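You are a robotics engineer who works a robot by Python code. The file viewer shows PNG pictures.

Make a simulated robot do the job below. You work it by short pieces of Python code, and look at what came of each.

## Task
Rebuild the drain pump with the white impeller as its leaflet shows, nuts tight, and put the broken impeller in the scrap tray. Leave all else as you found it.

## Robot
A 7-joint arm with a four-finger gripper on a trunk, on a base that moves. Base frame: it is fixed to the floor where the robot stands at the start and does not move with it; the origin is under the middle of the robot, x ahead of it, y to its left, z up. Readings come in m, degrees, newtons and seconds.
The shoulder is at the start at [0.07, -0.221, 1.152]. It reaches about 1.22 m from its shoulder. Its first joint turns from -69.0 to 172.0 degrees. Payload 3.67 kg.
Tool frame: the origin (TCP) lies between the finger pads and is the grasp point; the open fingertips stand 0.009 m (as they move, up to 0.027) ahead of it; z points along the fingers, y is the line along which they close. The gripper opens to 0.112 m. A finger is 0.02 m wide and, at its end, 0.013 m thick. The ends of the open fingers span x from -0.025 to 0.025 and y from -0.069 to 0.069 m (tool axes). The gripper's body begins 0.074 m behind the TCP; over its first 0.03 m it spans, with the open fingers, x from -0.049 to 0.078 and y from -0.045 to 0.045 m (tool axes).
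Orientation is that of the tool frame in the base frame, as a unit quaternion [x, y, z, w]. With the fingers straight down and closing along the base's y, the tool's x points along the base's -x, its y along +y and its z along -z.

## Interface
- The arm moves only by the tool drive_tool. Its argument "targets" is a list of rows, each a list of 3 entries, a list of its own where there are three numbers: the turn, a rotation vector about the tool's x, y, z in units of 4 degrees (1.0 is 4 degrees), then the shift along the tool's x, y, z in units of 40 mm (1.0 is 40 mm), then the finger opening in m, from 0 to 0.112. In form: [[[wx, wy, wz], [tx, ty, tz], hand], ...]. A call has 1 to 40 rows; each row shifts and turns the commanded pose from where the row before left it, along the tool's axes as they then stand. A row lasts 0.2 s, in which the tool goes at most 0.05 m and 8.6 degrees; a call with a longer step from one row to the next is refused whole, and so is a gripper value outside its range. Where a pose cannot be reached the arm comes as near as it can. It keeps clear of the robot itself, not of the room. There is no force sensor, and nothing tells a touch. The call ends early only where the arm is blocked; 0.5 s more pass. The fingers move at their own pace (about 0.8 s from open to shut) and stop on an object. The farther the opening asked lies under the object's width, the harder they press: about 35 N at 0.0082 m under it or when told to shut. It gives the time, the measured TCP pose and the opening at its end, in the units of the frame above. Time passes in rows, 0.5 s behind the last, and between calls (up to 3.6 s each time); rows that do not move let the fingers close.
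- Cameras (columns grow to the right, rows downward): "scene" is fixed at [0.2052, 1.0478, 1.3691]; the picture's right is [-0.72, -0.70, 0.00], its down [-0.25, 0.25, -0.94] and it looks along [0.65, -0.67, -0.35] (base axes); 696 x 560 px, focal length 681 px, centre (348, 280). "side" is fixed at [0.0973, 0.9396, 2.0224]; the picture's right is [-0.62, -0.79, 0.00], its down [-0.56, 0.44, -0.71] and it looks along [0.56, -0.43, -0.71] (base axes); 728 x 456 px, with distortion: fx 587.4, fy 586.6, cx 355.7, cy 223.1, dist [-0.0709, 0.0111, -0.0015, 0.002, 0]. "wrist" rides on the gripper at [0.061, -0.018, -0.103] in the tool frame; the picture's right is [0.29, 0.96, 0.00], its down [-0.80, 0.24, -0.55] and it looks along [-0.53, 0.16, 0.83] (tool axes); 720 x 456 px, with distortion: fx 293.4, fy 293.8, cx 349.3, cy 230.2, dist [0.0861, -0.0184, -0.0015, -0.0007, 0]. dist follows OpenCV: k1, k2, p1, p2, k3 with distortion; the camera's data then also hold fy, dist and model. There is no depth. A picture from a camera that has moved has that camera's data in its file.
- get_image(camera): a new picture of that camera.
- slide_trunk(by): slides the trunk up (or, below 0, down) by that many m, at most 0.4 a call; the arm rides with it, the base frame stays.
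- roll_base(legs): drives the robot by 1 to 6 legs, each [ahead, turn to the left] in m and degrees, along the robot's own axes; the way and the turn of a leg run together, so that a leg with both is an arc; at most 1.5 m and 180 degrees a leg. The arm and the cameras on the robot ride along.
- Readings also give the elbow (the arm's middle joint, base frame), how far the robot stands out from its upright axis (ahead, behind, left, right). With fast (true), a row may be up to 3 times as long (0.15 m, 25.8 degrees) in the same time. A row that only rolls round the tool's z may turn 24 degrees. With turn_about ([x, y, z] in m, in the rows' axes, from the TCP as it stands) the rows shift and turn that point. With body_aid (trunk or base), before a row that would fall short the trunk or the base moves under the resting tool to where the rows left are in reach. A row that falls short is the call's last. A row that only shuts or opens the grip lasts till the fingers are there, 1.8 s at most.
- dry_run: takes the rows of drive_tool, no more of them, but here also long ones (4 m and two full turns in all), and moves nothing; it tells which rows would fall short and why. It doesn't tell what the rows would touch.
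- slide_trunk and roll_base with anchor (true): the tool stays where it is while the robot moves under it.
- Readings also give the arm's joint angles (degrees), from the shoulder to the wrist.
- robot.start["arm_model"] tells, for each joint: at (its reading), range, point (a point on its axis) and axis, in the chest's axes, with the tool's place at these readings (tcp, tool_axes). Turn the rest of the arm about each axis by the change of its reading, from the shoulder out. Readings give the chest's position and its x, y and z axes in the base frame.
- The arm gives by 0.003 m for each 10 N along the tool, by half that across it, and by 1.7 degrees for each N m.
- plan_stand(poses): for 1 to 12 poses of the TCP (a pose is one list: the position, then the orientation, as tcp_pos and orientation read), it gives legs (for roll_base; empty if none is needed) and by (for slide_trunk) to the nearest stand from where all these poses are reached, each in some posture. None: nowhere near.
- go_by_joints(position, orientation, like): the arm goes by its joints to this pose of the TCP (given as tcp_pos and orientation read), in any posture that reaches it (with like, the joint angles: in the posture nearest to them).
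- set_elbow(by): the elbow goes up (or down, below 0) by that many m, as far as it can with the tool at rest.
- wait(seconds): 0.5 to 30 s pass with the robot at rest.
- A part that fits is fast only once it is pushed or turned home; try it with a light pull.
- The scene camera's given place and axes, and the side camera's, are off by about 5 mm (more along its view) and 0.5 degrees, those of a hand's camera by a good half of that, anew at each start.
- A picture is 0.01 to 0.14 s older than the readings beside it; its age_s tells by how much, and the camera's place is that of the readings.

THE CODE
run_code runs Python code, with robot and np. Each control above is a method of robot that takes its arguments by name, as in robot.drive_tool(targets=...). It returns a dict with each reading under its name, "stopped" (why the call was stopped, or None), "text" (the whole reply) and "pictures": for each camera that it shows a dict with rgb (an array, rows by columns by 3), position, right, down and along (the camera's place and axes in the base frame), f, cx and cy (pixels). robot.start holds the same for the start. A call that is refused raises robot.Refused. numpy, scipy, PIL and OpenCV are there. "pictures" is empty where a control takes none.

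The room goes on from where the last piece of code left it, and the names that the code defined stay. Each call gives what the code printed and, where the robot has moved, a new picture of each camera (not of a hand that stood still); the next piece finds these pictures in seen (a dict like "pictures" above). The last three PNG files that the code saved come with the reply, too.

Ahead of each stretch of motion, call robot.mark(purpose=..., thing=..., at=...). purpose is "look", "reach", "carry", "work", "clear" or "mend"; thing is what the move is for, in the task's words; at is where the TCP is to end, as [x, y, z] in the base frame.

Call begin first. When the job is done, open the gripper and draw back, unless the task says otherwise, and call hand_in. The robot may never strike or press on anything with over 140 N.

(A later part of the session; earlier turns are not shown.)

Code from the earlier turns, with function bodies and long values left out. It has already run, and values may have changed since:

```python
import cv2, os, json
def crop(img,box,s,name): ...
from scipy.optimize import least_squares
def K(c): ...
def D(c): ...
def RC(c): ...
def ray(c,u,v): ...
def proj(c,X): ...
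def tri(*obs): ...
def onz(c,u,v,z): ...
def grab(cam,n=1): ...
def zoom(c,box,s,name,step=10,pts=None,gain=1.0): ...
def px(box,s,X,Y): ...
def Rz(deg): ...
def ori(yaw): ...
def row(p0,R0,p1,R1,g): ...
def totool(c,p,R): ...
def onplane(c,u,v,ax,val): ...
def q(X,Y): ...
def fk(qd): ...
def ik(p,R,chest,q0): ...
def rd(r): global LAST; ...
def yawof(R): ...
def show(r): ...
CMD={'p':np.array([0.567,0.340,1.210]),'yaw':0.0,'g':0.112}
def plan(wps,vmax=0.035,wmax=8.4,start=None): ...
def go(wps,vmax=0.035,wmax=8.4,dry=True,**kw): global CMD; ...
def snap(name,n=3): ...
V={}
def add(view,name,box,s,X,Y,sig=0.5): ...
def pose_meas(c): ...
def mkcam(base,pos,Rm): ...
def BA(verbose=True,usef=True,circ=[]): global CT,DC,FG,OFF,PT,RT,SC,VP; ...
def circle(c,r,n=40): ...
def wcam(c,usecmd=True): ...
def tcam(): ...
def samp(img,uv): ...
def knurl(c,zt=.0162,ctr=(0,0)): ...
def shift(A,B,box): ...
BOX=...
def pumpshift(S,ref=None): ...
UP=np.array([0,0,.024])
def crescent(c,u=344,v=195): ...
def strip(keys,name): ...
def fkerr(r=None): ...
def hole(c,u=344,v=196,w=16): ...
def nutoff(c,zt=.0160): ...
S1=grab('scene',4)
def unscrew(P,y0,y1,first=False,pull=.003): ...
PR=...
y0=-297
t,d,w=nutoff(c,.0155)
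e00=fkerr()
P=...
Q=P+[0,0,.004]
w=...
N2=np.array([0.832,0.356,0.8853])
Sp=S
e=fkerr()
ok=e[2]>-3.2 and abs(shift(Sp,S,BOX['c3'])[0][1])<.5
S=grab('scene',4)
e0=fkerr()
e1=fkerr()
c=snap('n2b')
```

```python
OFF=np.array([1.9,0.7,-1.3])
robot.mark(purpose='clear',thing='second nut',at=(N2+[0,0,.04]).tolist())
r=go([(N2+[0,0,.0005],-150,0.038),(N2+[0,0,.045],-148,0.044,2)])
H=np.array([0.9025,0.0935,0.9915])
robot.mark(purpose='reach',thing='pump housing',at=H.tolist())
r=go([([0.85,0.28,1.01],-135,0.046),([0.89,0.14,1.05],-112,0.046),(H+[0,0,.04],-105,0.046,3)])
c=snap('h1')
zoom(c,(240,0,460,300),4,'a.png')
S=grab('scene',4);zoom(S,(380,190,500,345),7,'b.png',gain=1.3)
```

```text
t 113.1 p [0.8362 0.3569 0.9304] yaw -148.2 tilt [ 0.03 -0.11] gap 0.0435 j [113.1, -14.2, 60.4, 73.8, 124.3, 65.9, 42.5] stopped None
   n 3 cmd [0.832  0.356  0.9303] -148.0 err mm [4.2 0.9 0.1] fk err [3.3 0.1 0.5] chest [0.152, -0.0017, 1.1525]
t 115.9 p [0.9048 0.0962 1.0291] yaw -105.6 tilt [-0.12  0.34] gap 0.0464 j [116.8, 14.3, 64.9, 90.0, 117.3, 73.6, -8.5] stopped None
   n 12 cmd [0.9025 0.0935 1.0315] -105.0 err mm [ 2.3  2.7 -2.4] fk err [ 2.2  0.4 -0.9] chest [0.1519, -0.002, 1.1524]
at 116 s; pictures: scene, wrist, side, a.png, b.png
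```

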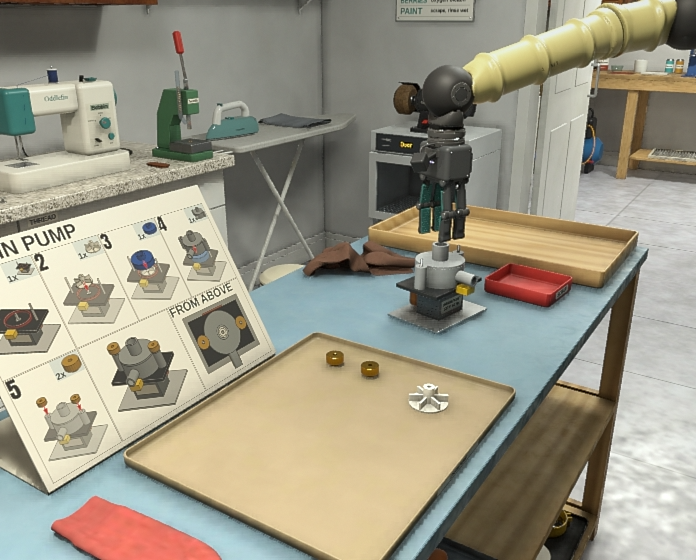

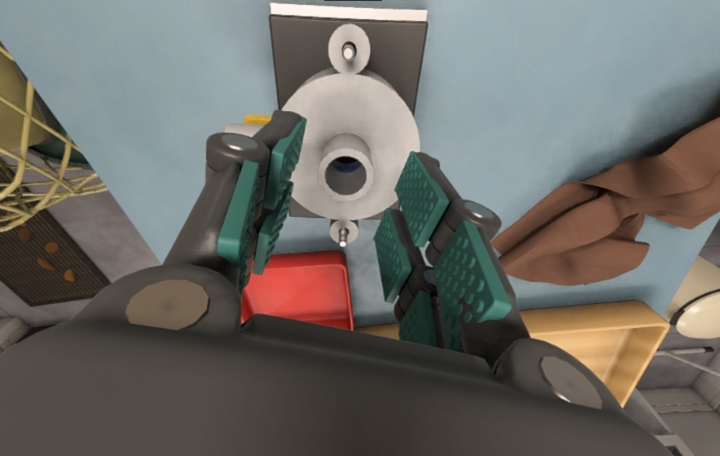

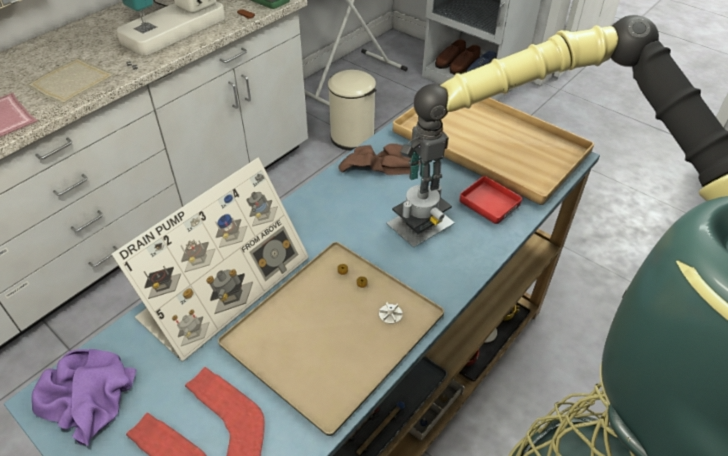

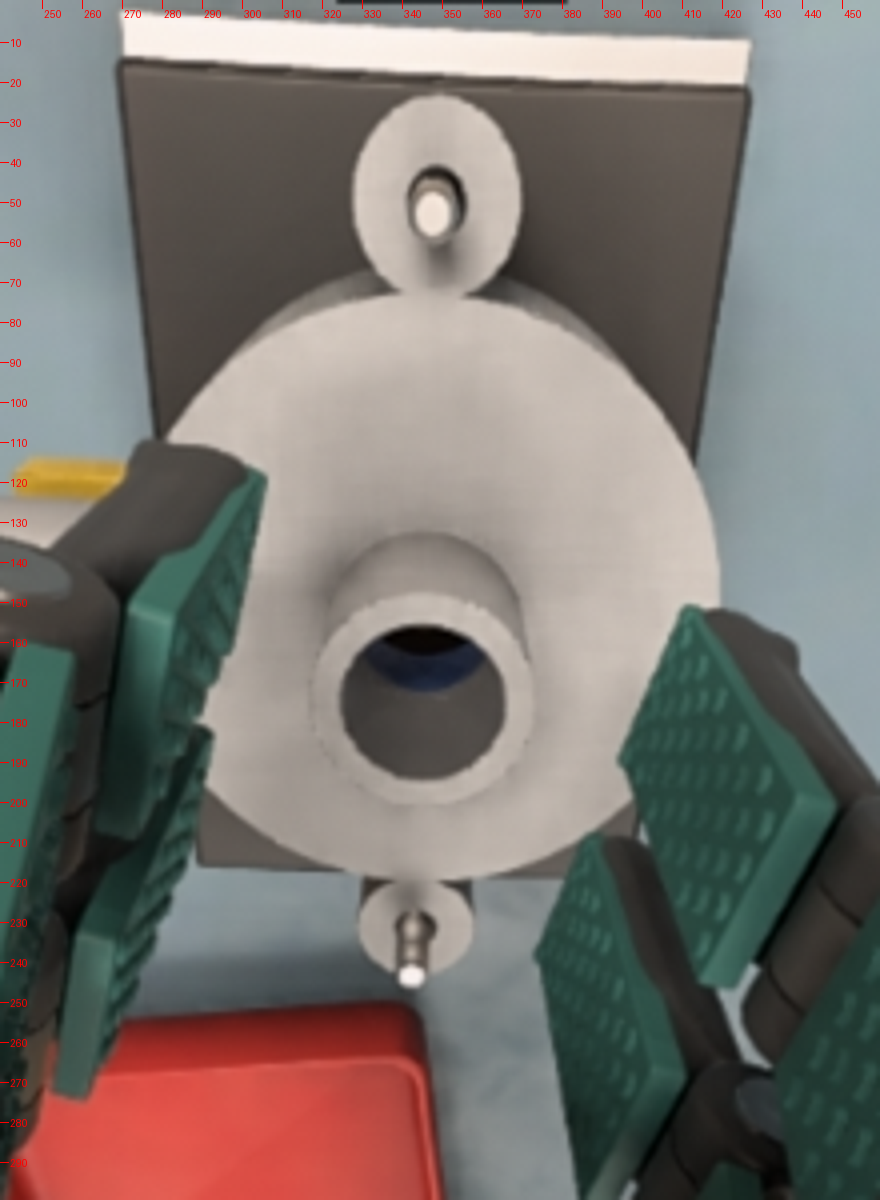

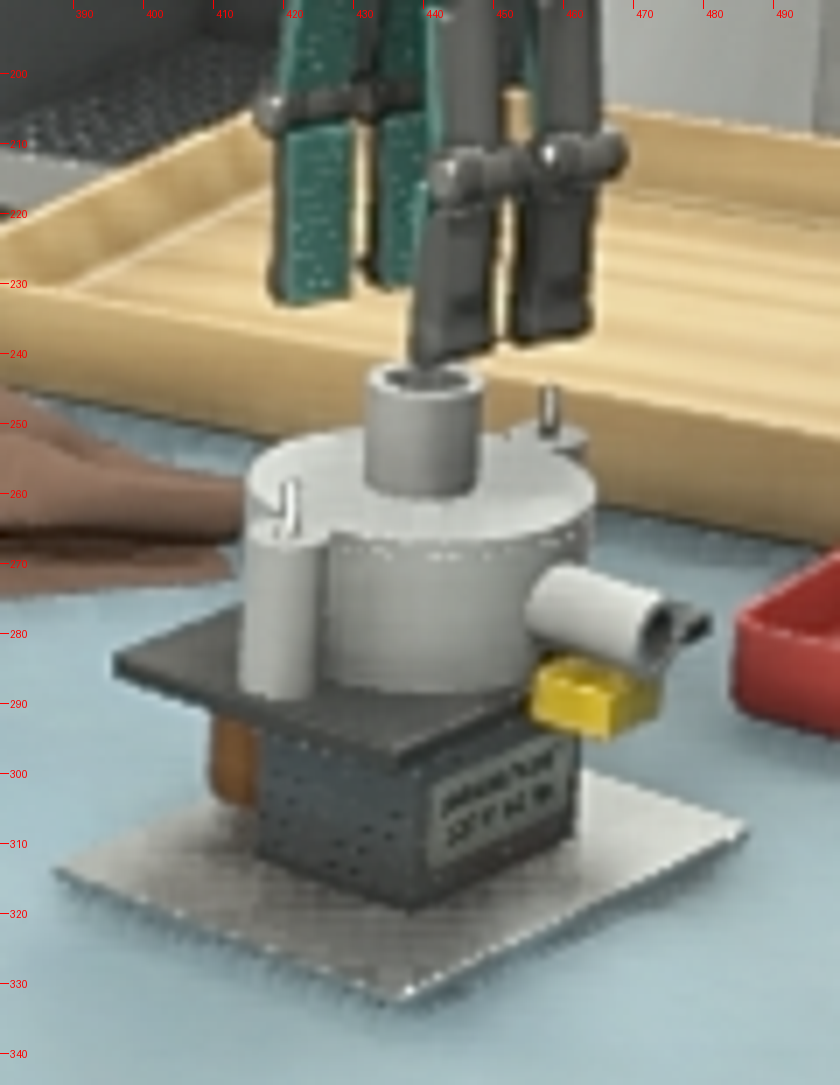

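```python
def fitcirc(c,cam,ctr,r,freez=False,freer=False,arcs=None,w=.0015,chan=None,sign=0,it=3,n=90,show=None):
    """horizontal circle in the frame of cam; returns centre, radius, rms, edge points"""
    img=c['rgb'].astype(float);img=img.mean(2) if chan is None else img@np.array(chan,float)
    img=cv2.GaussianBlur(img,(0,0),.6)
    ctr=np.array(ctr,float)
    a=np.linspace(0,360,n,endpoint=False)
    if arcs: a=np.array([t for t in a if any((t-lo)%360<=(hi-lo)%360 for lo,hi in arcs)])
    a=np.radians(a)
    for k in range(it):
        ww=w if k==0 else w*.6
        rs=np.linspace(r-ww,r+ww,41);E=[];Wt=[]
        for t in a:
            uv=proj(cam,ctr+np.c_[rs*np.cos(t),rs*np.sin(t),0*rs]);s=samp(img,uv)
            g=np.gradient(s);g=np.abs(g) if sign==0 else np.maximum(sign*g,0);j=np.argmax(g)
            if j in(0,40):continue
            den=g[j-1]-2*g[j]+g[j+1];dj=0 if den==0 else .5*(g[j-1]-g[j+1])/den
            E.append(uv[j]+dj*(uv[min(j+1,40)]-uv[j]));Wt.append(g[j])
        E=np.array(E);rays=np.array([ray(cam,*e)[1] for e in E]);o=np.array(cam['position'])
        def f(x):
            z=x[2]/1000 if freez else ctr[2];rr=x[3] if freer else r*1000
            Pp=o+rays*((z-o[2])/rays[:,2])[:,None]
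            return np.r_[np.linalg.norm(Pp[:,:2]*1000-x[:2],axis=1)-rr,1e-4*(x[2]-ctr[2]*1000),1e-4*(x[3]-r*1000)]
        s=least_squares(f,np.r_[ctr*1000,r*1000],loss='cauchy',f_scale=.15)
        ctr=s.x[:3]/1000 if freez else np.r_[s.x[:2]/1000,ctr[2]]
        if freer:r=s.x[3]/1000
    return ctr,r,float(np.median(np.abs(s.fun[:-2]))),E
def pf(n,x): print(n,(x[0]*1000).round(2),'r %.2f med %.2f n %d'%(x[1]*1000,x[2],len(x[3])))
c=V['h1'];T=tcam()
t=onplane(T,345.4,175.0,2,.044);print(t)
a=fitcirc(c,T,t,.011,freer=True);pf('inlet',a)
l1=fitcirc(c,T,onplane(T,*px((240,0),4,437,200),2,.071),.0105,freer=True);pf('lugL',l1)
l2=fitcirc(c,T,onplane(T,*px((240,0),4,417,927),2,.071),.0105,freer=True);pf('lugR',l2)
h1=fitcirc(c,T,l1[0],.0037,freer=True,arcs=[(-100,100)],w=.0008);pf('holeL',h1)
top=fitcirc(c,T,[t[0],t[1],.071],.044,freer=True,arcs=[(-40,70),(150,200)]);pf('top',top)
print('studs',onplane(T,*px((240,0),4,432.5,213),2,.058),onplane(T,*px((240,0),4,411,976),2,.058))
zoom(c,(240,0,460,300),4,'a.png',pts=np.vstack([a[3],l1[3],l2[3],h1[3],top[3]]))
```

```text
[-0.0019  0.001   0.044 ]
inlet [-2.41  1.12 44.  ] r 11.02 med 0.05 n 90
lugL [ 50.03 -12.58  71.  ] r 10.40 med 0.03 n 84
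lugR [-54.49  14.96  71.  ] r 10.23 med 0.10 n 79
holeL [ 49.9  -12.64  71.  ] r 3.80 med 0.02 n 51
top [-2.07  1.16 71.  ] r 44.33 med 0.06 n 39
studs [ 0.0496 -0.0131  0.058 ] [-0.0556  0.0146  0.058 ]
at 116 s; pictures: a.png
```

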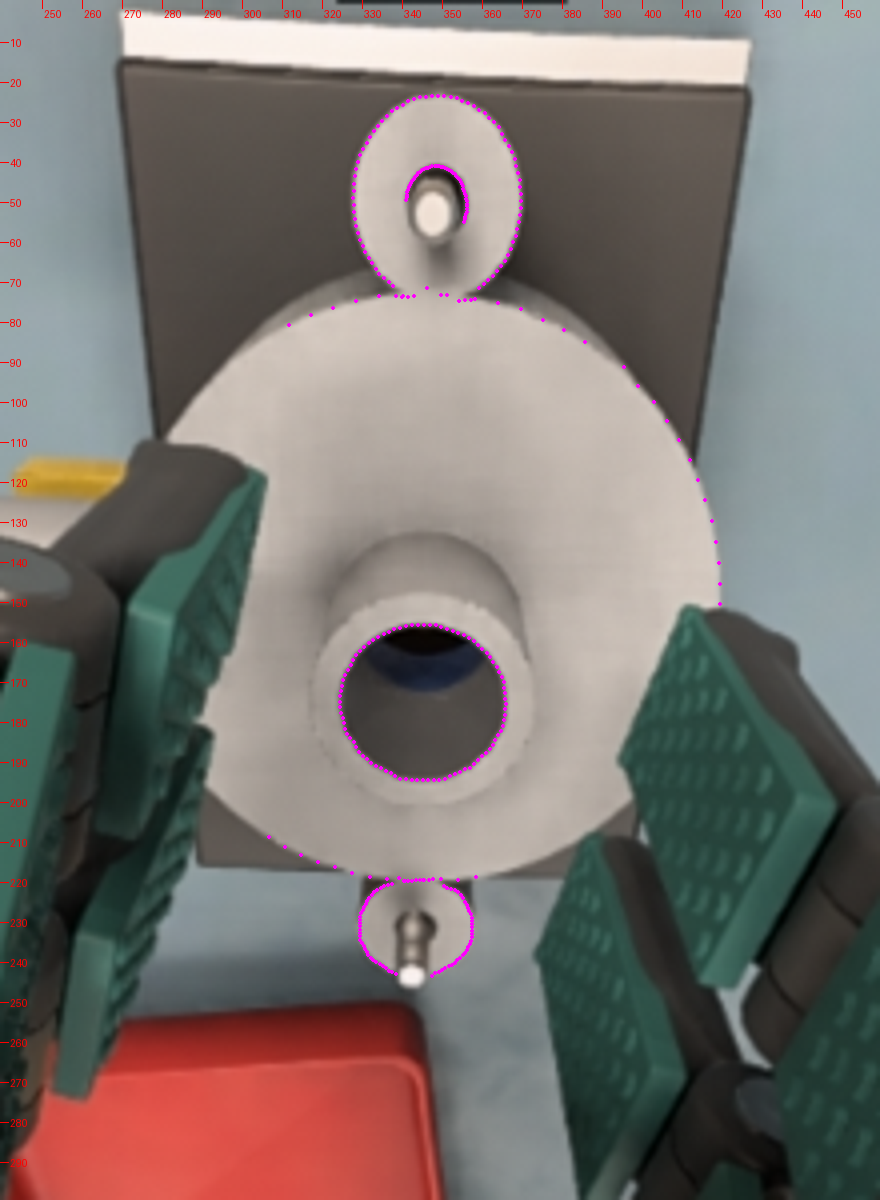

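```python
H=H+ori(-105).apply([-.0022,.0011,0]);print(H)
robot.mark(purpose='reach',thing='pump housing',at=H.tolist())
r=go([(H+[0,0,.022],-105,0.046),(H,-105,0.046,2)])
c=snap('h2')
a=fitcirc(c,T,[0,0,.004],.011,freez=True,w=.0025);pf('inlet',a)
a=fitcirc(c,T,[0,0,.004],.011,w=.0025);pf('inlet',a)
if np.linalg.norm(a[0][:2])<.0012:
    r=go([(H,-105,0.0)])
    c=snap('h3');a=fitcirc(c,T,[0,0,.004],.011,w=.0025);pf('inlet',a)
zoom(c,(220,0,480,330),4,'a.png',pts=a[3])
Sh=grab('scene',4);pumpshift(Sh,S)
```

```text
[0.903  0.0911 0.9915]
t 117.0 p [0.9041 0.0914 0.9894] yaw -105.6 tilt [-0.14  0.18] gap 0.0464 j [114.7, 14.3, 63.3, 91.0, 115.2, 71.0, -7.6] stopped None
   n 3 cmd [0.903  0.0911 0.9915] -105.0 err mm [ 1.1  0.3 -2.1] fk err [ 1.5 -1.3 -2.1] chest [0.1519, -0.002, 1.1524]
inlet [1.34 0.29 2.24] r 11.00 med 0.03 n 90
inlet [0.48 0.65 4.  ] r 11.00 med 0.16 n 90
t 117.7 p [0.9051 0.0912 0.9901] yaw -105.2 tilt [-0.05  0.25] gap 0.028 j [114.8, 14.3, 63.4, 91.1, 115.1, 71.0, -8.0] stopped None
   n 1 cmd [0.903  0.0911 0.9915] -105.0 err mm [ 2.1  0.1 -1.4] fk err [ 1.2 -0.7 -0.5] chest [0.152, -0.0021, 1.1524]
inlet [ 1.3  -0.09  4.  ] r 11.00 med 0.08 n 90
c1 [ 0.0093 -0.0091] 1.0 | c2 [-0.0062 -0.0491] 0.999 | c3 [-0.0455  0.0138] 0.998 | yel [ 0.0336 -0.0034] 0.994 | ref [ 0.0247 -0.0399] 0.999 |
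at 118 s; pictures: scene, wrist, side, a.png
```

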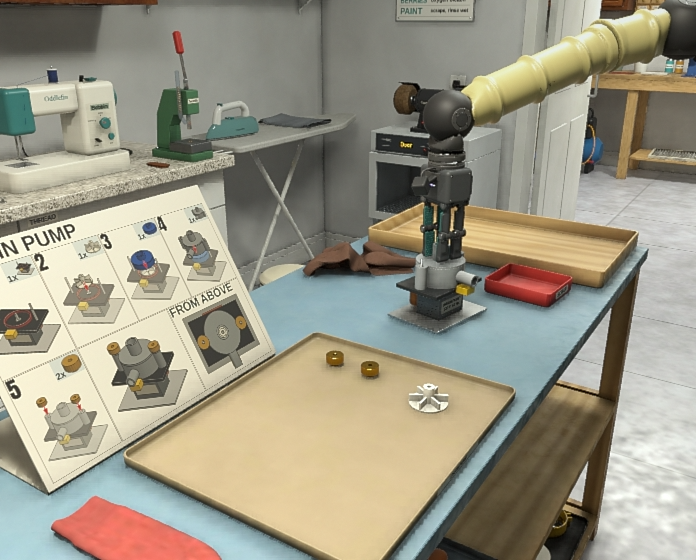

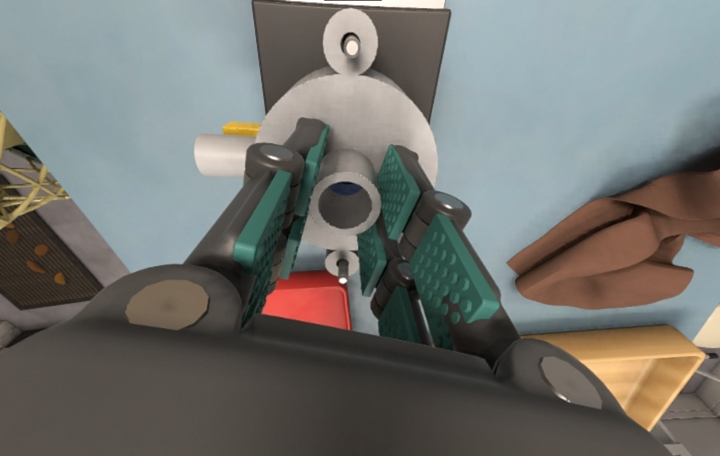

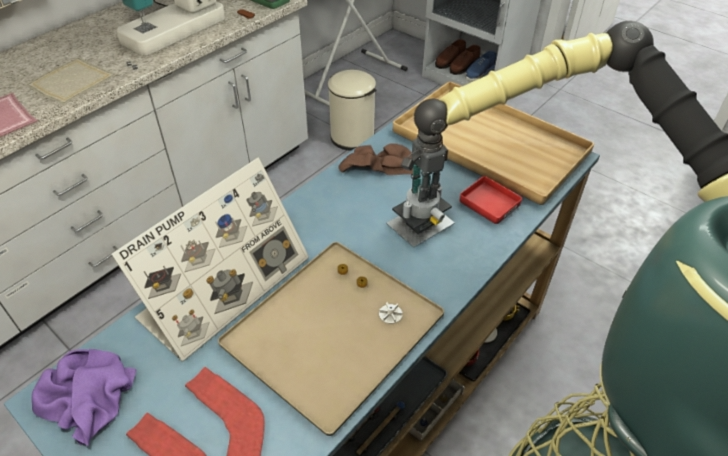

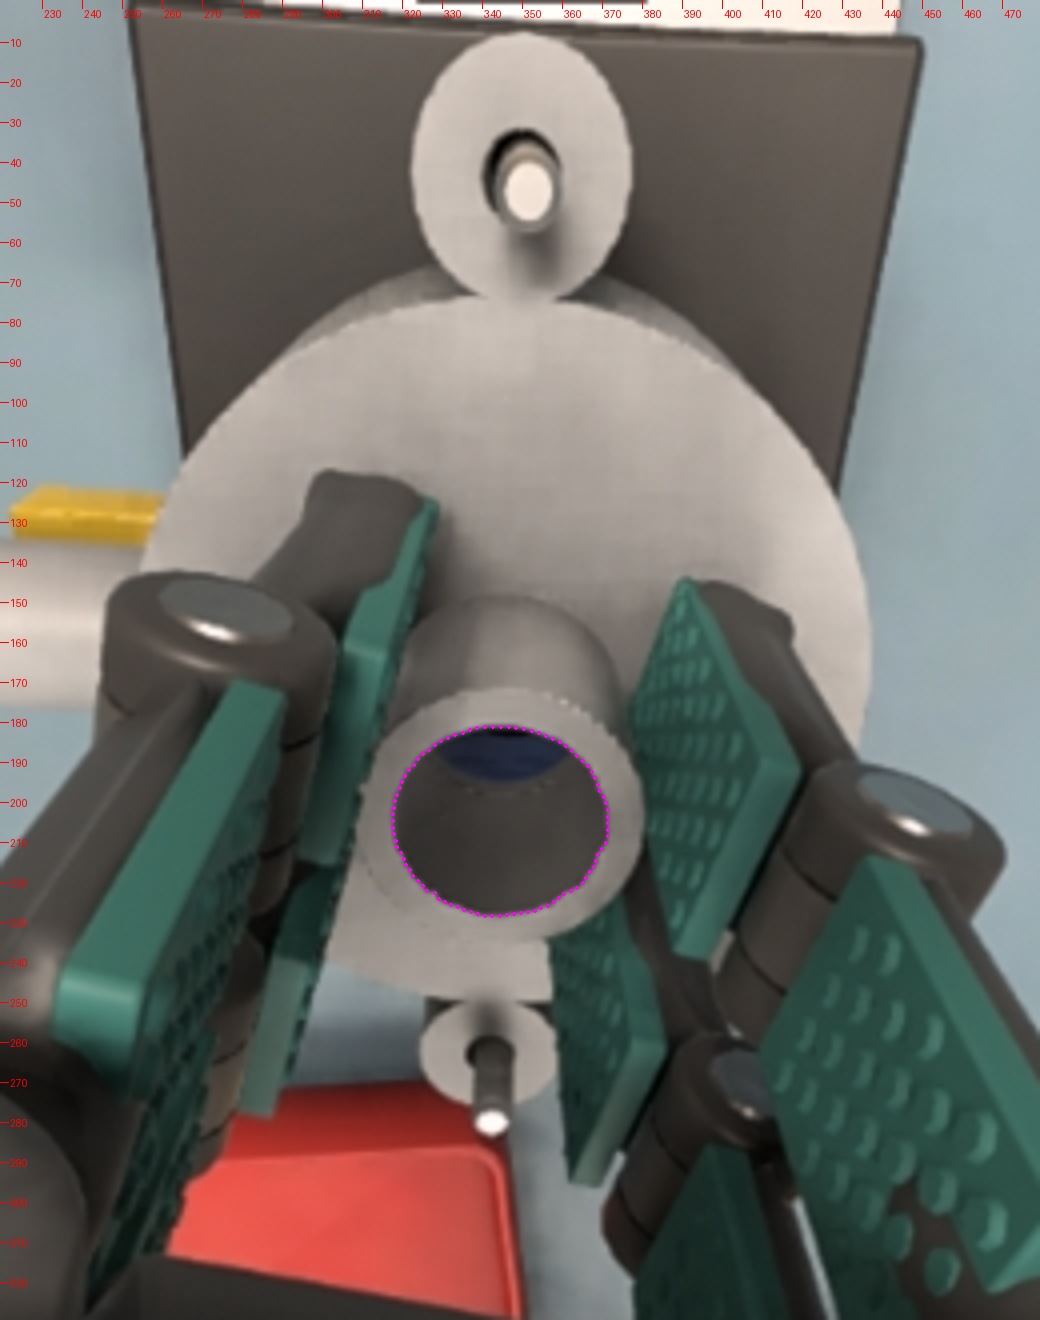

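```python
HS=np.array([0.755,0.095,0.9272])
robot.mark(purpose='carry',thing='pump housing',at=HS.tolist())
r=go([(H+[0,0,.008],-105,0.0,2)]);print(fkerr())
c=snap('h4');S=grab('scene',3);pumpshift(S,Sh)
ok=fkerr()[2]>-4 and abs(shift(Sh,S,BOX['c1'])[0][1])<.7
print(ok)
if ok:
    r=go([(H+[0,0,.05],-105,0.0,4)]);c=snap('h5');S5=grab('scene',3);pumpshift(S5,Sh)
    r=go([(H+[0,0,.075],-105,0.0,2)]);c=snap('h6');S=grab('scene',3);pumpshift(S,Sh)
zoom(c,(220,0,480,330),4,'a.png');zoom(S,(380,170,500,345),7,'b.png',gain=1.3)
```

```text
t 118.4 p [0.9051 0.0909 0.9971] yaw -105.1 tilt [-0.05  0.25] gap 0.028 j [115.2, 14.4, 63.7, 90.9, 115.5, 71.5, -8.2] stopped None
   n 2 cmd [0.903  0.0911 0.9995] -105.0 err mm [ 2.1 -0.2 -2.4] fk err [ 1.9 -0.6 -0.4] chest [0.1519, -0.0019, 1.1524]
[ 1.5707  0.7951 -0.3516]
c1 [-0.0804  0.009 ] 0.999 | c2 [-0.1072  0.0423] 0.996 | c3 [ 0.164  -0.0496] 0.998 | yel [ 0.0065 -0.4227] 0.858 | ref [-0.0137 -0.0086] 1.0 | 
True
t 119.7 p [0.9042 0.0902 1.0414] yaw -105.1 tilt [-0.16  0.02] gap 0.028 j [117.4, 14.7, 65.3, 90.0, 117.6, 74.5, -9.1] stopped None
   n 4 cmd [0.903  0.0911 1.0415] -105.0 err mm [ 1.2 -0.9 -0.1] fk err [ 1.8 -1.   0.1] chest [0.1521, -0.002, 1.1524]
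c1 [0.0244 0.0068] 1.0 | c2 [-0.1587  0.0389] 0.983 | c3 [ 0.205  -0.0583] 0.991 | yel [ 0.4361 -1.9727] 0.573 | ref [-0.0134  0.0406] 0.999 | 
t 120.5 p [0.9059 0.0923 1.0651] yaw -105.1 tilt [-0.16  0.02] gap 0.028 j [118.5, 14.7, 66.2, 89.1, 118.7, 76.2, -9.8] stopped None
   n 2 cmd [0.903  0.0911 1.0665] -105.0 err mm [ 2.9  1.2 -1.4] fk err [ 3.  -0.3 -1.2] chest [0.1521, -0.0018, 1.1524]
c1 [0.0293 0.0147] 1.0 | c2 [-0.1549  0.069 ] 0.98 | c3 [0.0618 0.0059] 0.987 | yel [ 0.4331 -1.9553] 0.57 | ref [-0.0167  0.0602] 0.998 |
at 120 s; pictures: scene, wrist, side, a.png, b.png
```

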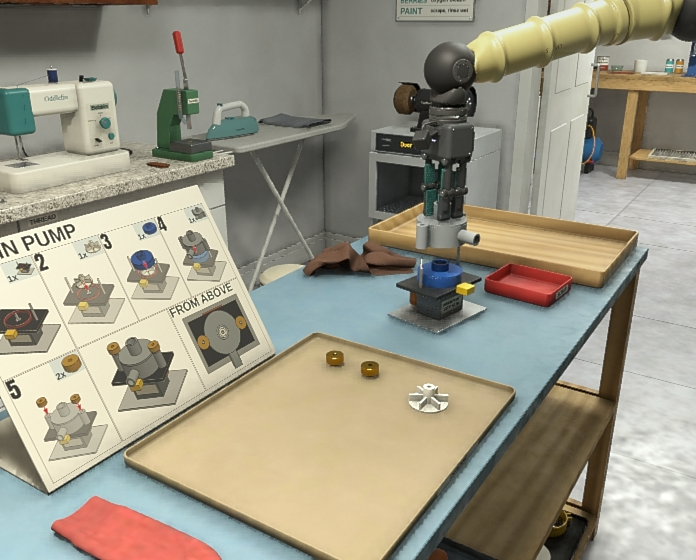

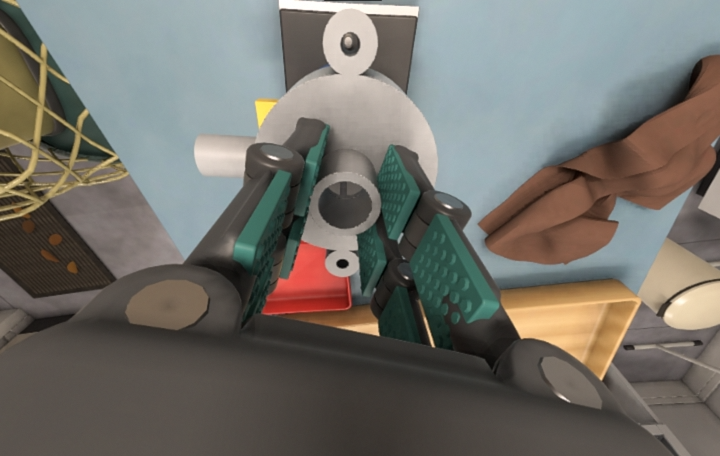

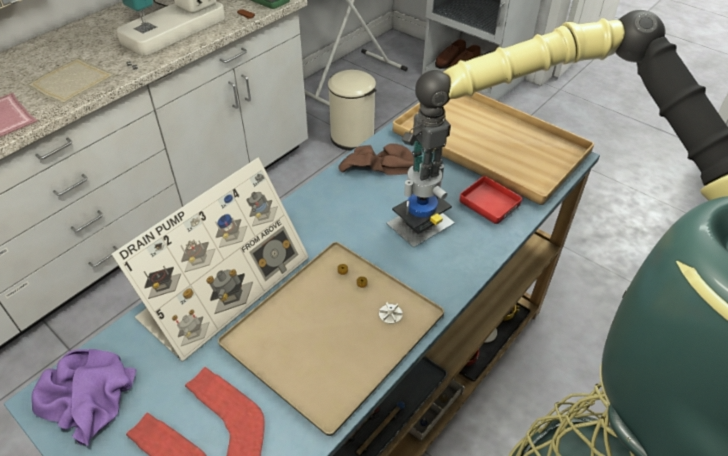

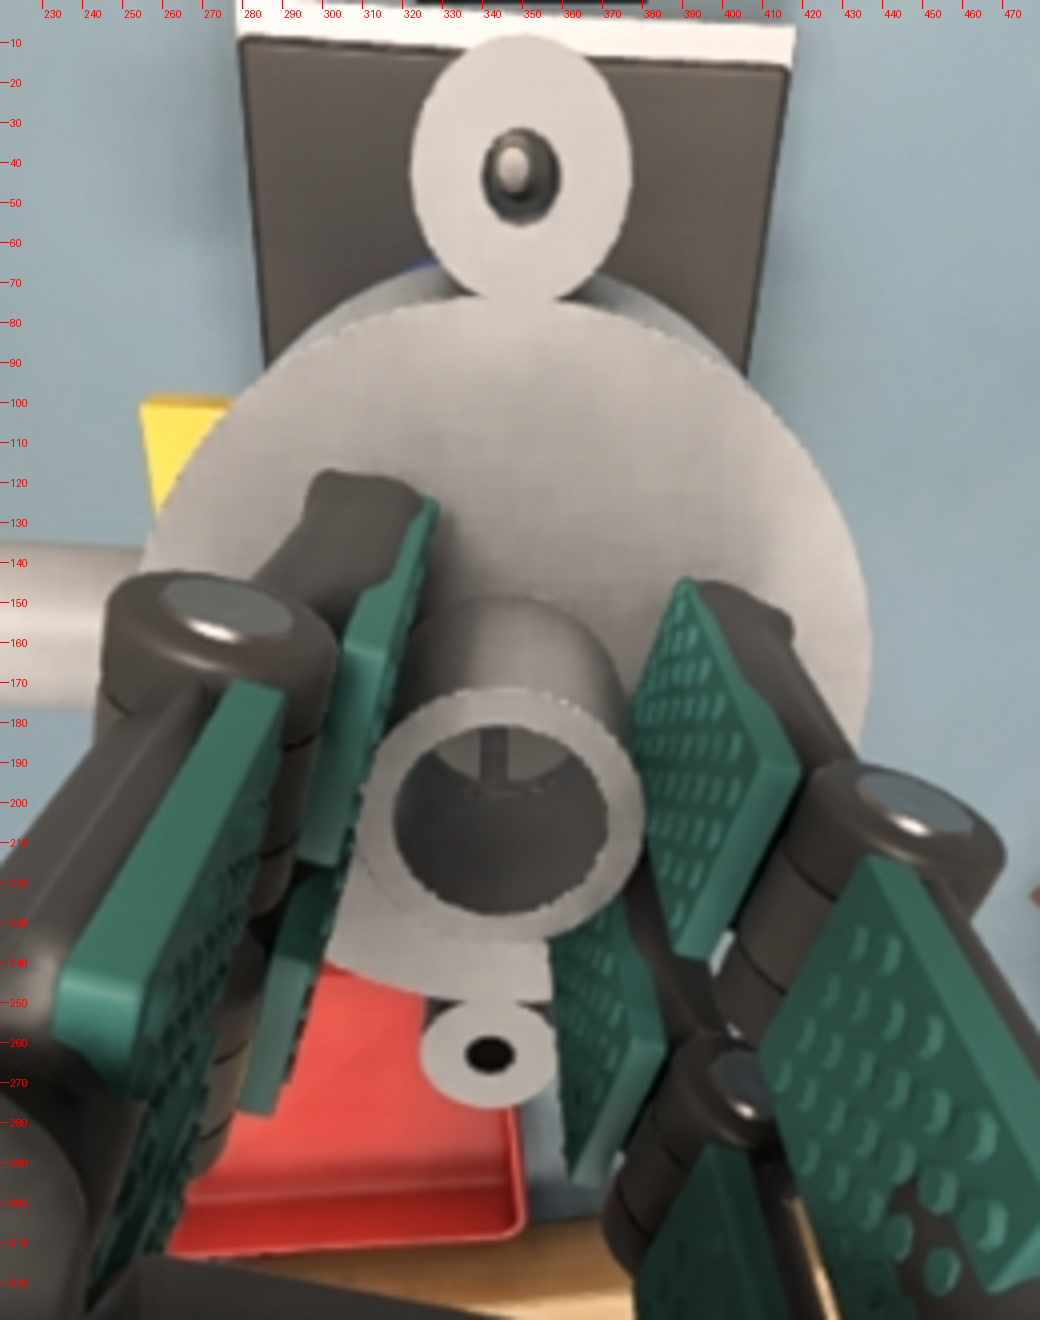

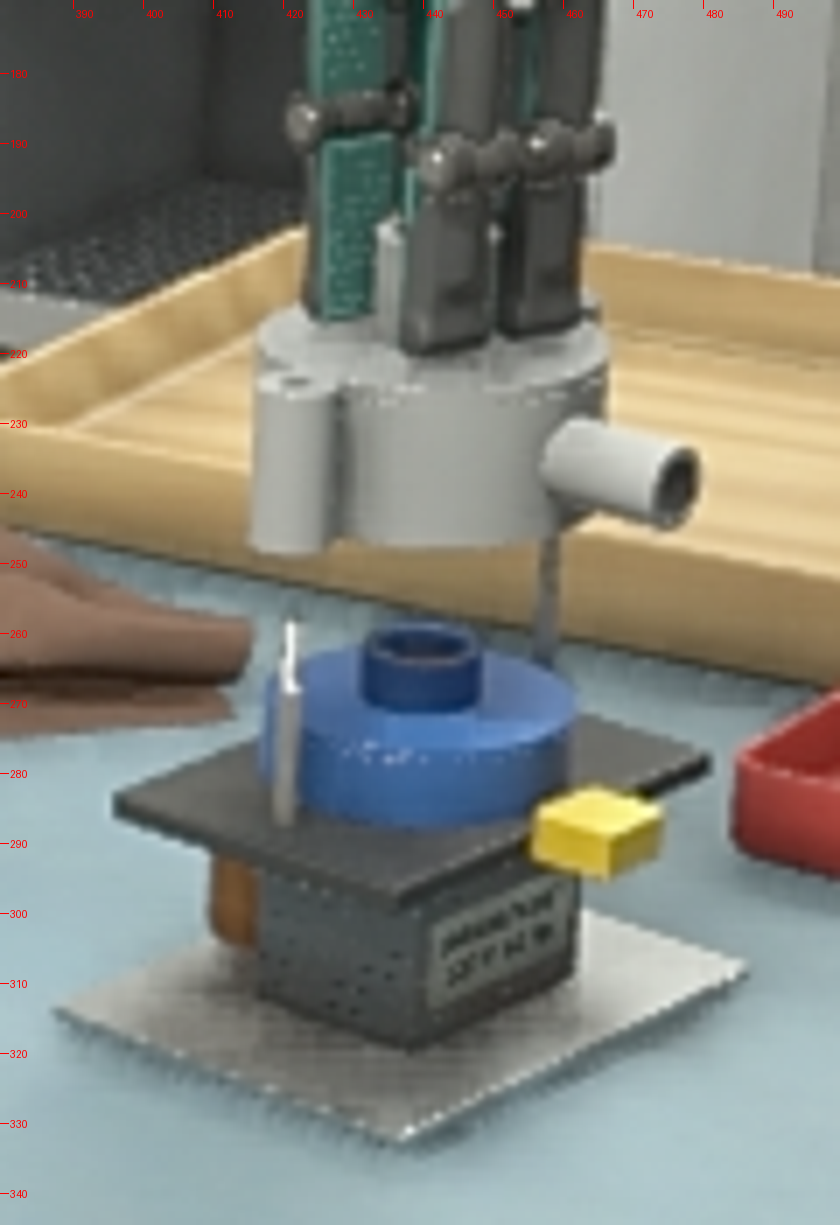

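```python
HS=np.array([0.752,0.095,0.9255])
r=go([([0.83,0.093,1.066],-105,0.0),([0.775,0.095,1.04],-105,0.0),(HS+[0.003,0,.06],-105,0.0),(HS+[0,0,.03],-105,0.0),(HS+[0,0,.007],-105,0.0,2)])
e0=fkerr();print(e0)
r=go([(HS,-105,0.0,2)]);e1=fkerr();print(e1)
c=snap('h7');S=grab('scene',4);zoom(S,(380,220,560,380),6,'b.png',gain=1.3)
```

```text
t 122.9 p [0.7531 0.0967 0.9316] yaw -105.1 tilt [-0.16  0.02] gap 0.028 j [117.9, 14.9, 60.1, 112.2, 109.4, 61.0, 10.2] stopped None
   n 10 cmd [0.752  0.095  0.9325] -105.0 err mm [ 1.1  1.7 -0.9] fk err [0.7 1.2 0.2] chest [0.1516, -0.0019, 1.1519]
[0.6464 2.6229 0.4969]
t 123.6 p [0.7547 0.097  0.9251] yaw -105.1 tilt [-0.16  0.02] gap 0.0276 j [117.5, 14.8, 59.7, 112.1, 109.0, 60.7, 10.4] stopped None
   n 2 cmd [0.752  0.095  0.9255] -105.0 err mm [ 2.7  2.  -0.4] fk err [2.  0.  0.3] chest [0.152, -0.0018, 1.1519]
[1.6292 1.4256 0.9445]
at 124 s; pictures: scene, wrist, side, b.png
```

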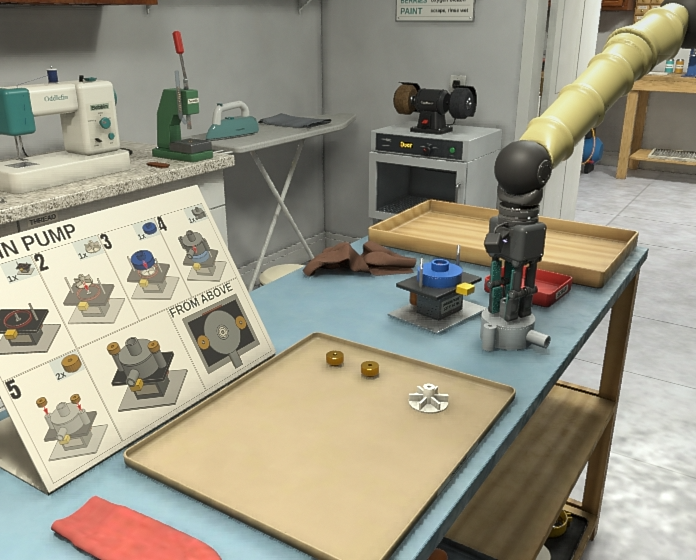

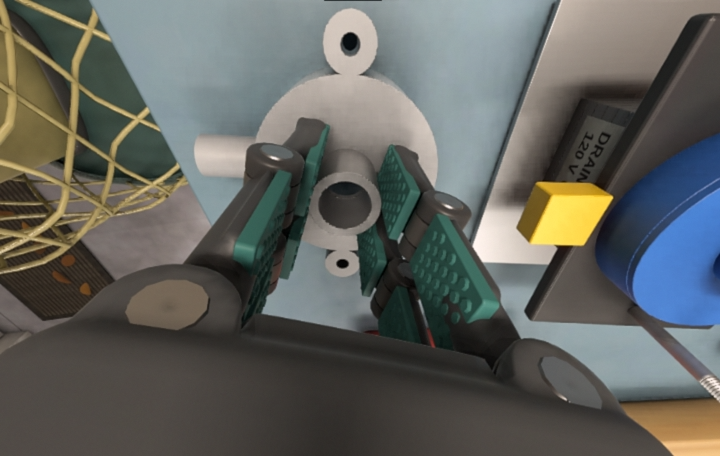

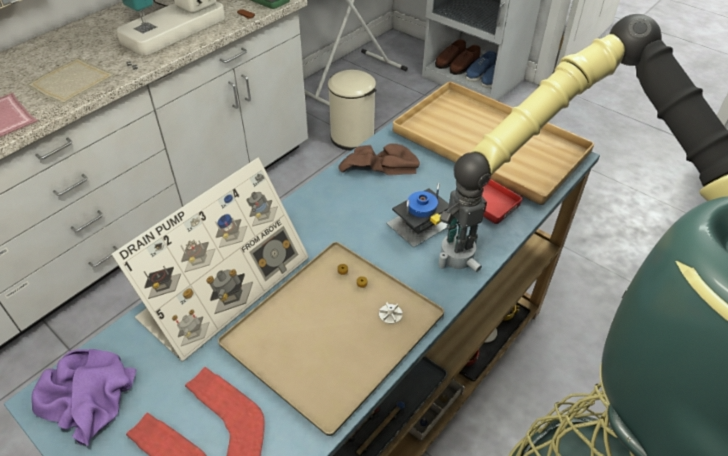

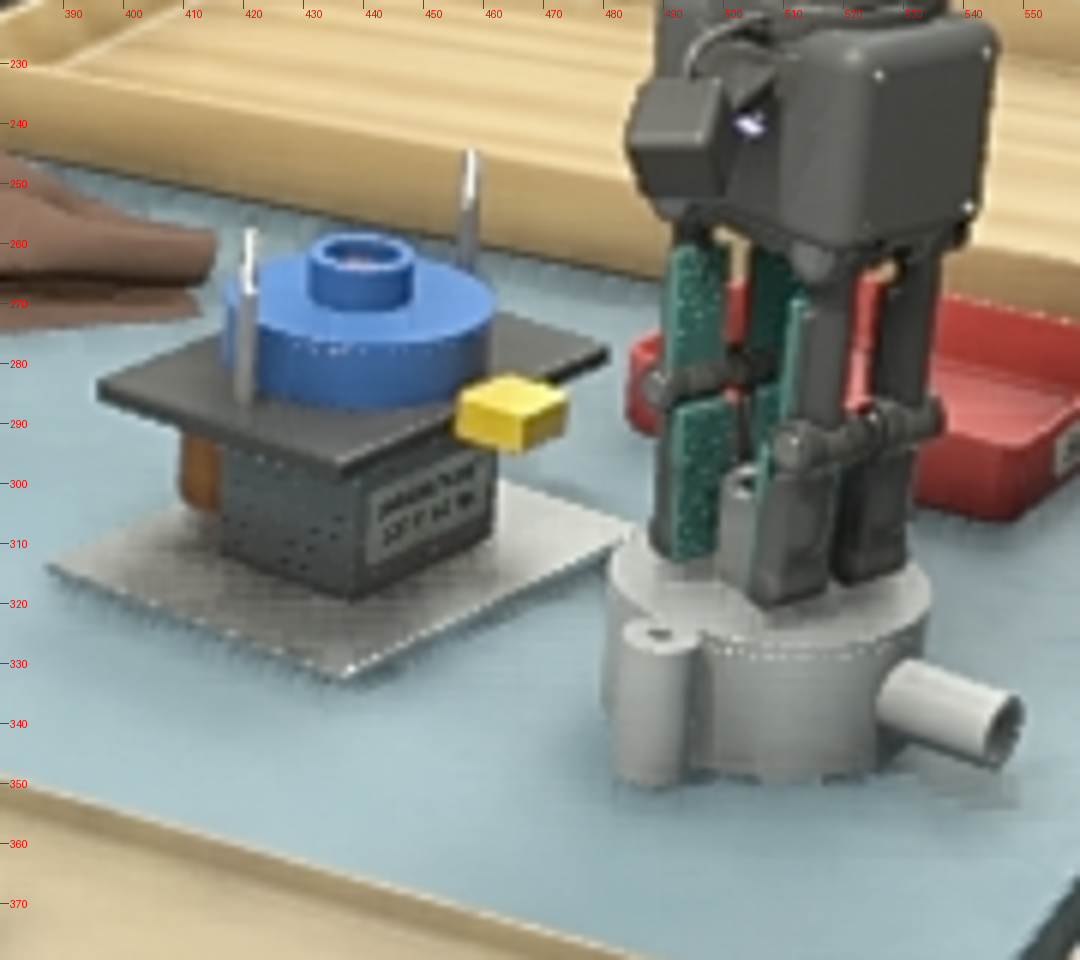

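```python
r=go([(HS-[0,0,.0015],-105,0.0,1)]);print(fkerr())
c=snap('h8');print(shift(V['h7'],c,(510,170,625,255)))
# ring from the scene camera
ctr=np.array([.9045,.0935,0])
for z,rr in[(0,0)]:
    pass
def zat(cam,u,v,xy):
    o,d=ray(cam,u,v);s=((np.array(xy)-o[:2])@d[:2])/(d[:2]@d[:2]);return o+s*d
b=(380,220)
print('neck top',zat(SC,*px(b,6,361,249),ctr[:2]))
dirn=np.array([.2052,1.0478])-ctr[:2];dirn/=np.linalg.norm(dirn)
print('neck foot',zat(SC,*px(b,6,361,310),ctr[:2]+dirn*.016),'ring top',zat(SC,*px(b,6,361,346),ctr[:2]+dirn*.04),'ring foot',zat(SC,*px(b,6,361,408),ctr[:2]+dirn*.04))
print('neck dia',(415-308)/6*1.235/681.3,'ring dia',(497-224)/6*1.235/681.3)
print('studs',zat(SC,*px(b,6,251,229),[.9045,.1478]),zat(SC,*px(b,6,471,151),[.9045,.0395]))
```

```text
t 124.2 p [0.7531 0.0969 0.9237] yaw -105.1 tilt [-0.16  0.02] gap 0.0276 j [117.3, 14.8, 59.6, 112.1, 108.8, 60.6, 10.4] stopped None
   n 1 cmd [0.752 0.095 0.924] -105.0 err mm [ 1.1  1.9 -0.3] fk err [ 2.  -0.5 -0.7] chest [0.1519, -0.0019, 1.1519]
[ 1.6861  0.9994 -0.1273]
(array([3.1779, 2.0837], dtype=float32), 0.995)
neck top [0.9042 0.0933 0.9514]
neck foot [0.8941 0.1057 0.9376] ring top [0.8795 0.1248 0.9351] ring foot [0.8788 0.1242 0.9154]
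neck dia 0.03232667938744557 ring dia 0.08247835021282843
studs [0.9043 0.1477 0.9715] [0.9038 0.039  0.9698]
at 124 s; pictures: scene, wrist, side
```

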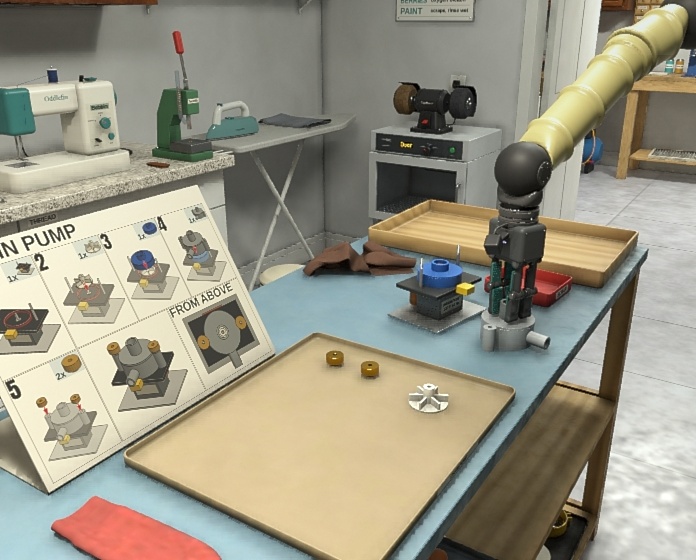

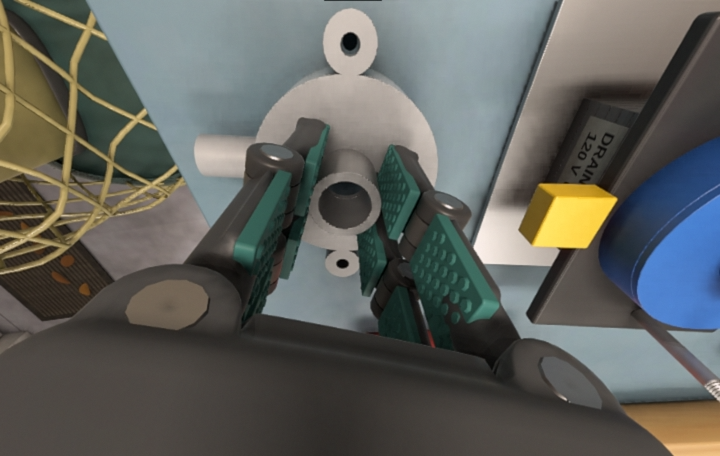

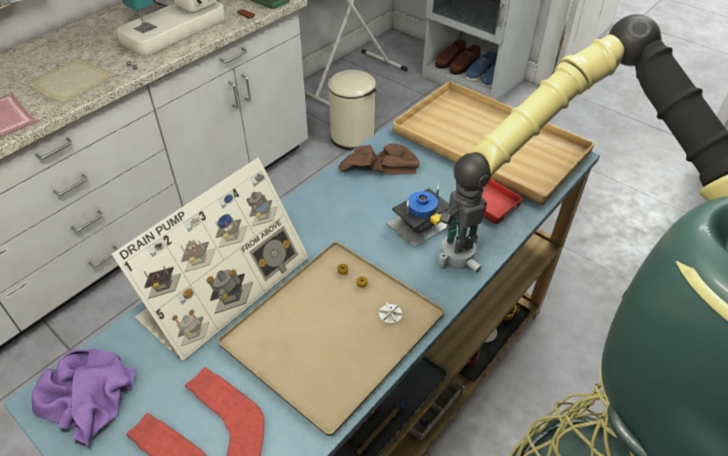

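```python
r=go([(HS-[0,0,.0035],-105,0.0,1)]);print(fkerr())
c=snap('h9');print(shift(V['h8'],c,(513,172,628,257)))
```

```text
t 124.7 p [0.7532 0.0967 0.9221] yaw -105.1 tilt [0. 0.] gap 0.0276 j [117.3, 14.7, 59.5, 112.2, 108.6, 60.4, 10.5] stopped None
   n 1 cmd [0.752 0.095 0.922] -105.0 err mm [1.2 1.7 0.1] fk err [ 1.3 -0.   0.3] chest [0.1517, -0.0019, 1.152]
[1.0849 1.4813 0.6405]
(array([5.301 , 1.4128], dtype=float32), 0.996)
at 125 s; pictures: scene, wrist, side
```

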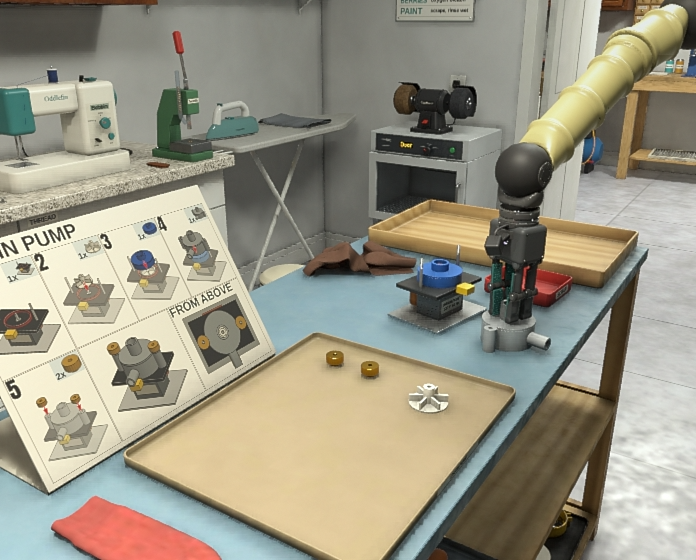

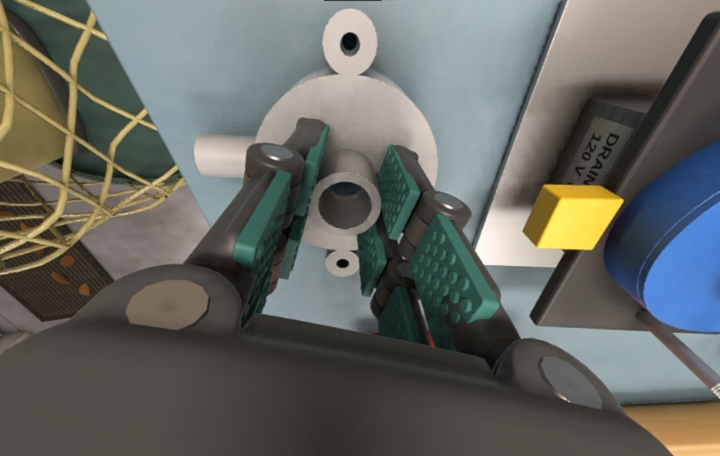

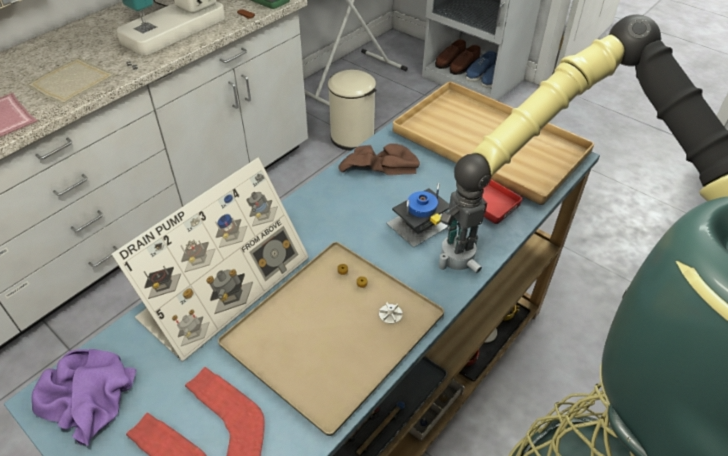

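```python
HS=HS-[0,0,.003]
robot.mark(purpose='clear',thing='pump housing',at=(HS+[0,0,.05]).tolist())
r=go([(HS,-105,0.046),(HS+[0,0,.05],-105,0.046,2)])
B=np.array([0.903,0.0918,0.967])
robot.mark(purpose='reach',thing='blue ring',at=B.tolist())
r=go([([0.80,0.094,1.015],-105,0.047),([0.87,0.092,1.025],-105,0.047),(B+[0,0,.04],-105,0.047,2)])
c=snap('r1');zoom(c,(220,0,480,300),4,'a.png')
S=grab('scene',4);zoom(S,(380,200,560,380),6,'b.png',gain=1.3)
```

```text
t 126.0 p [0.7525 0.0956 0.9703] yaw -105.1 tilt [-0.14  0.18] gap 0.0457 j [120.1, 16.0, 62.1, 112.2, 112.3, 63.6, 8.9] stopped None
   n 3 cmd [0.752  0.095  0.9725] -105.0 err mm [ 0.5  0.6 -2.2] fk err [-0.1 -0.3 -2.5] chest [0.152, -0.0019, 1.1518]
t 127.9 p [0.9042 0.0934 1.0029] yaw -105.1 tilt [-0.23  0.11] gap 0.047 j [115.8, 14.0, 63.5, 90.5, 116.4, 71.7, -8.5] stopped None
   n 7 cmd [0.903  0.0918 1.007 ] -105.0 err mm [ 1.2  1.6 -4.1] fk err [ 2.   1.  -2.3] chest [0.1519, -0.0019, 1.1519]
at 128 s; pictures: scene, wrist, side, a.png, b.png
```

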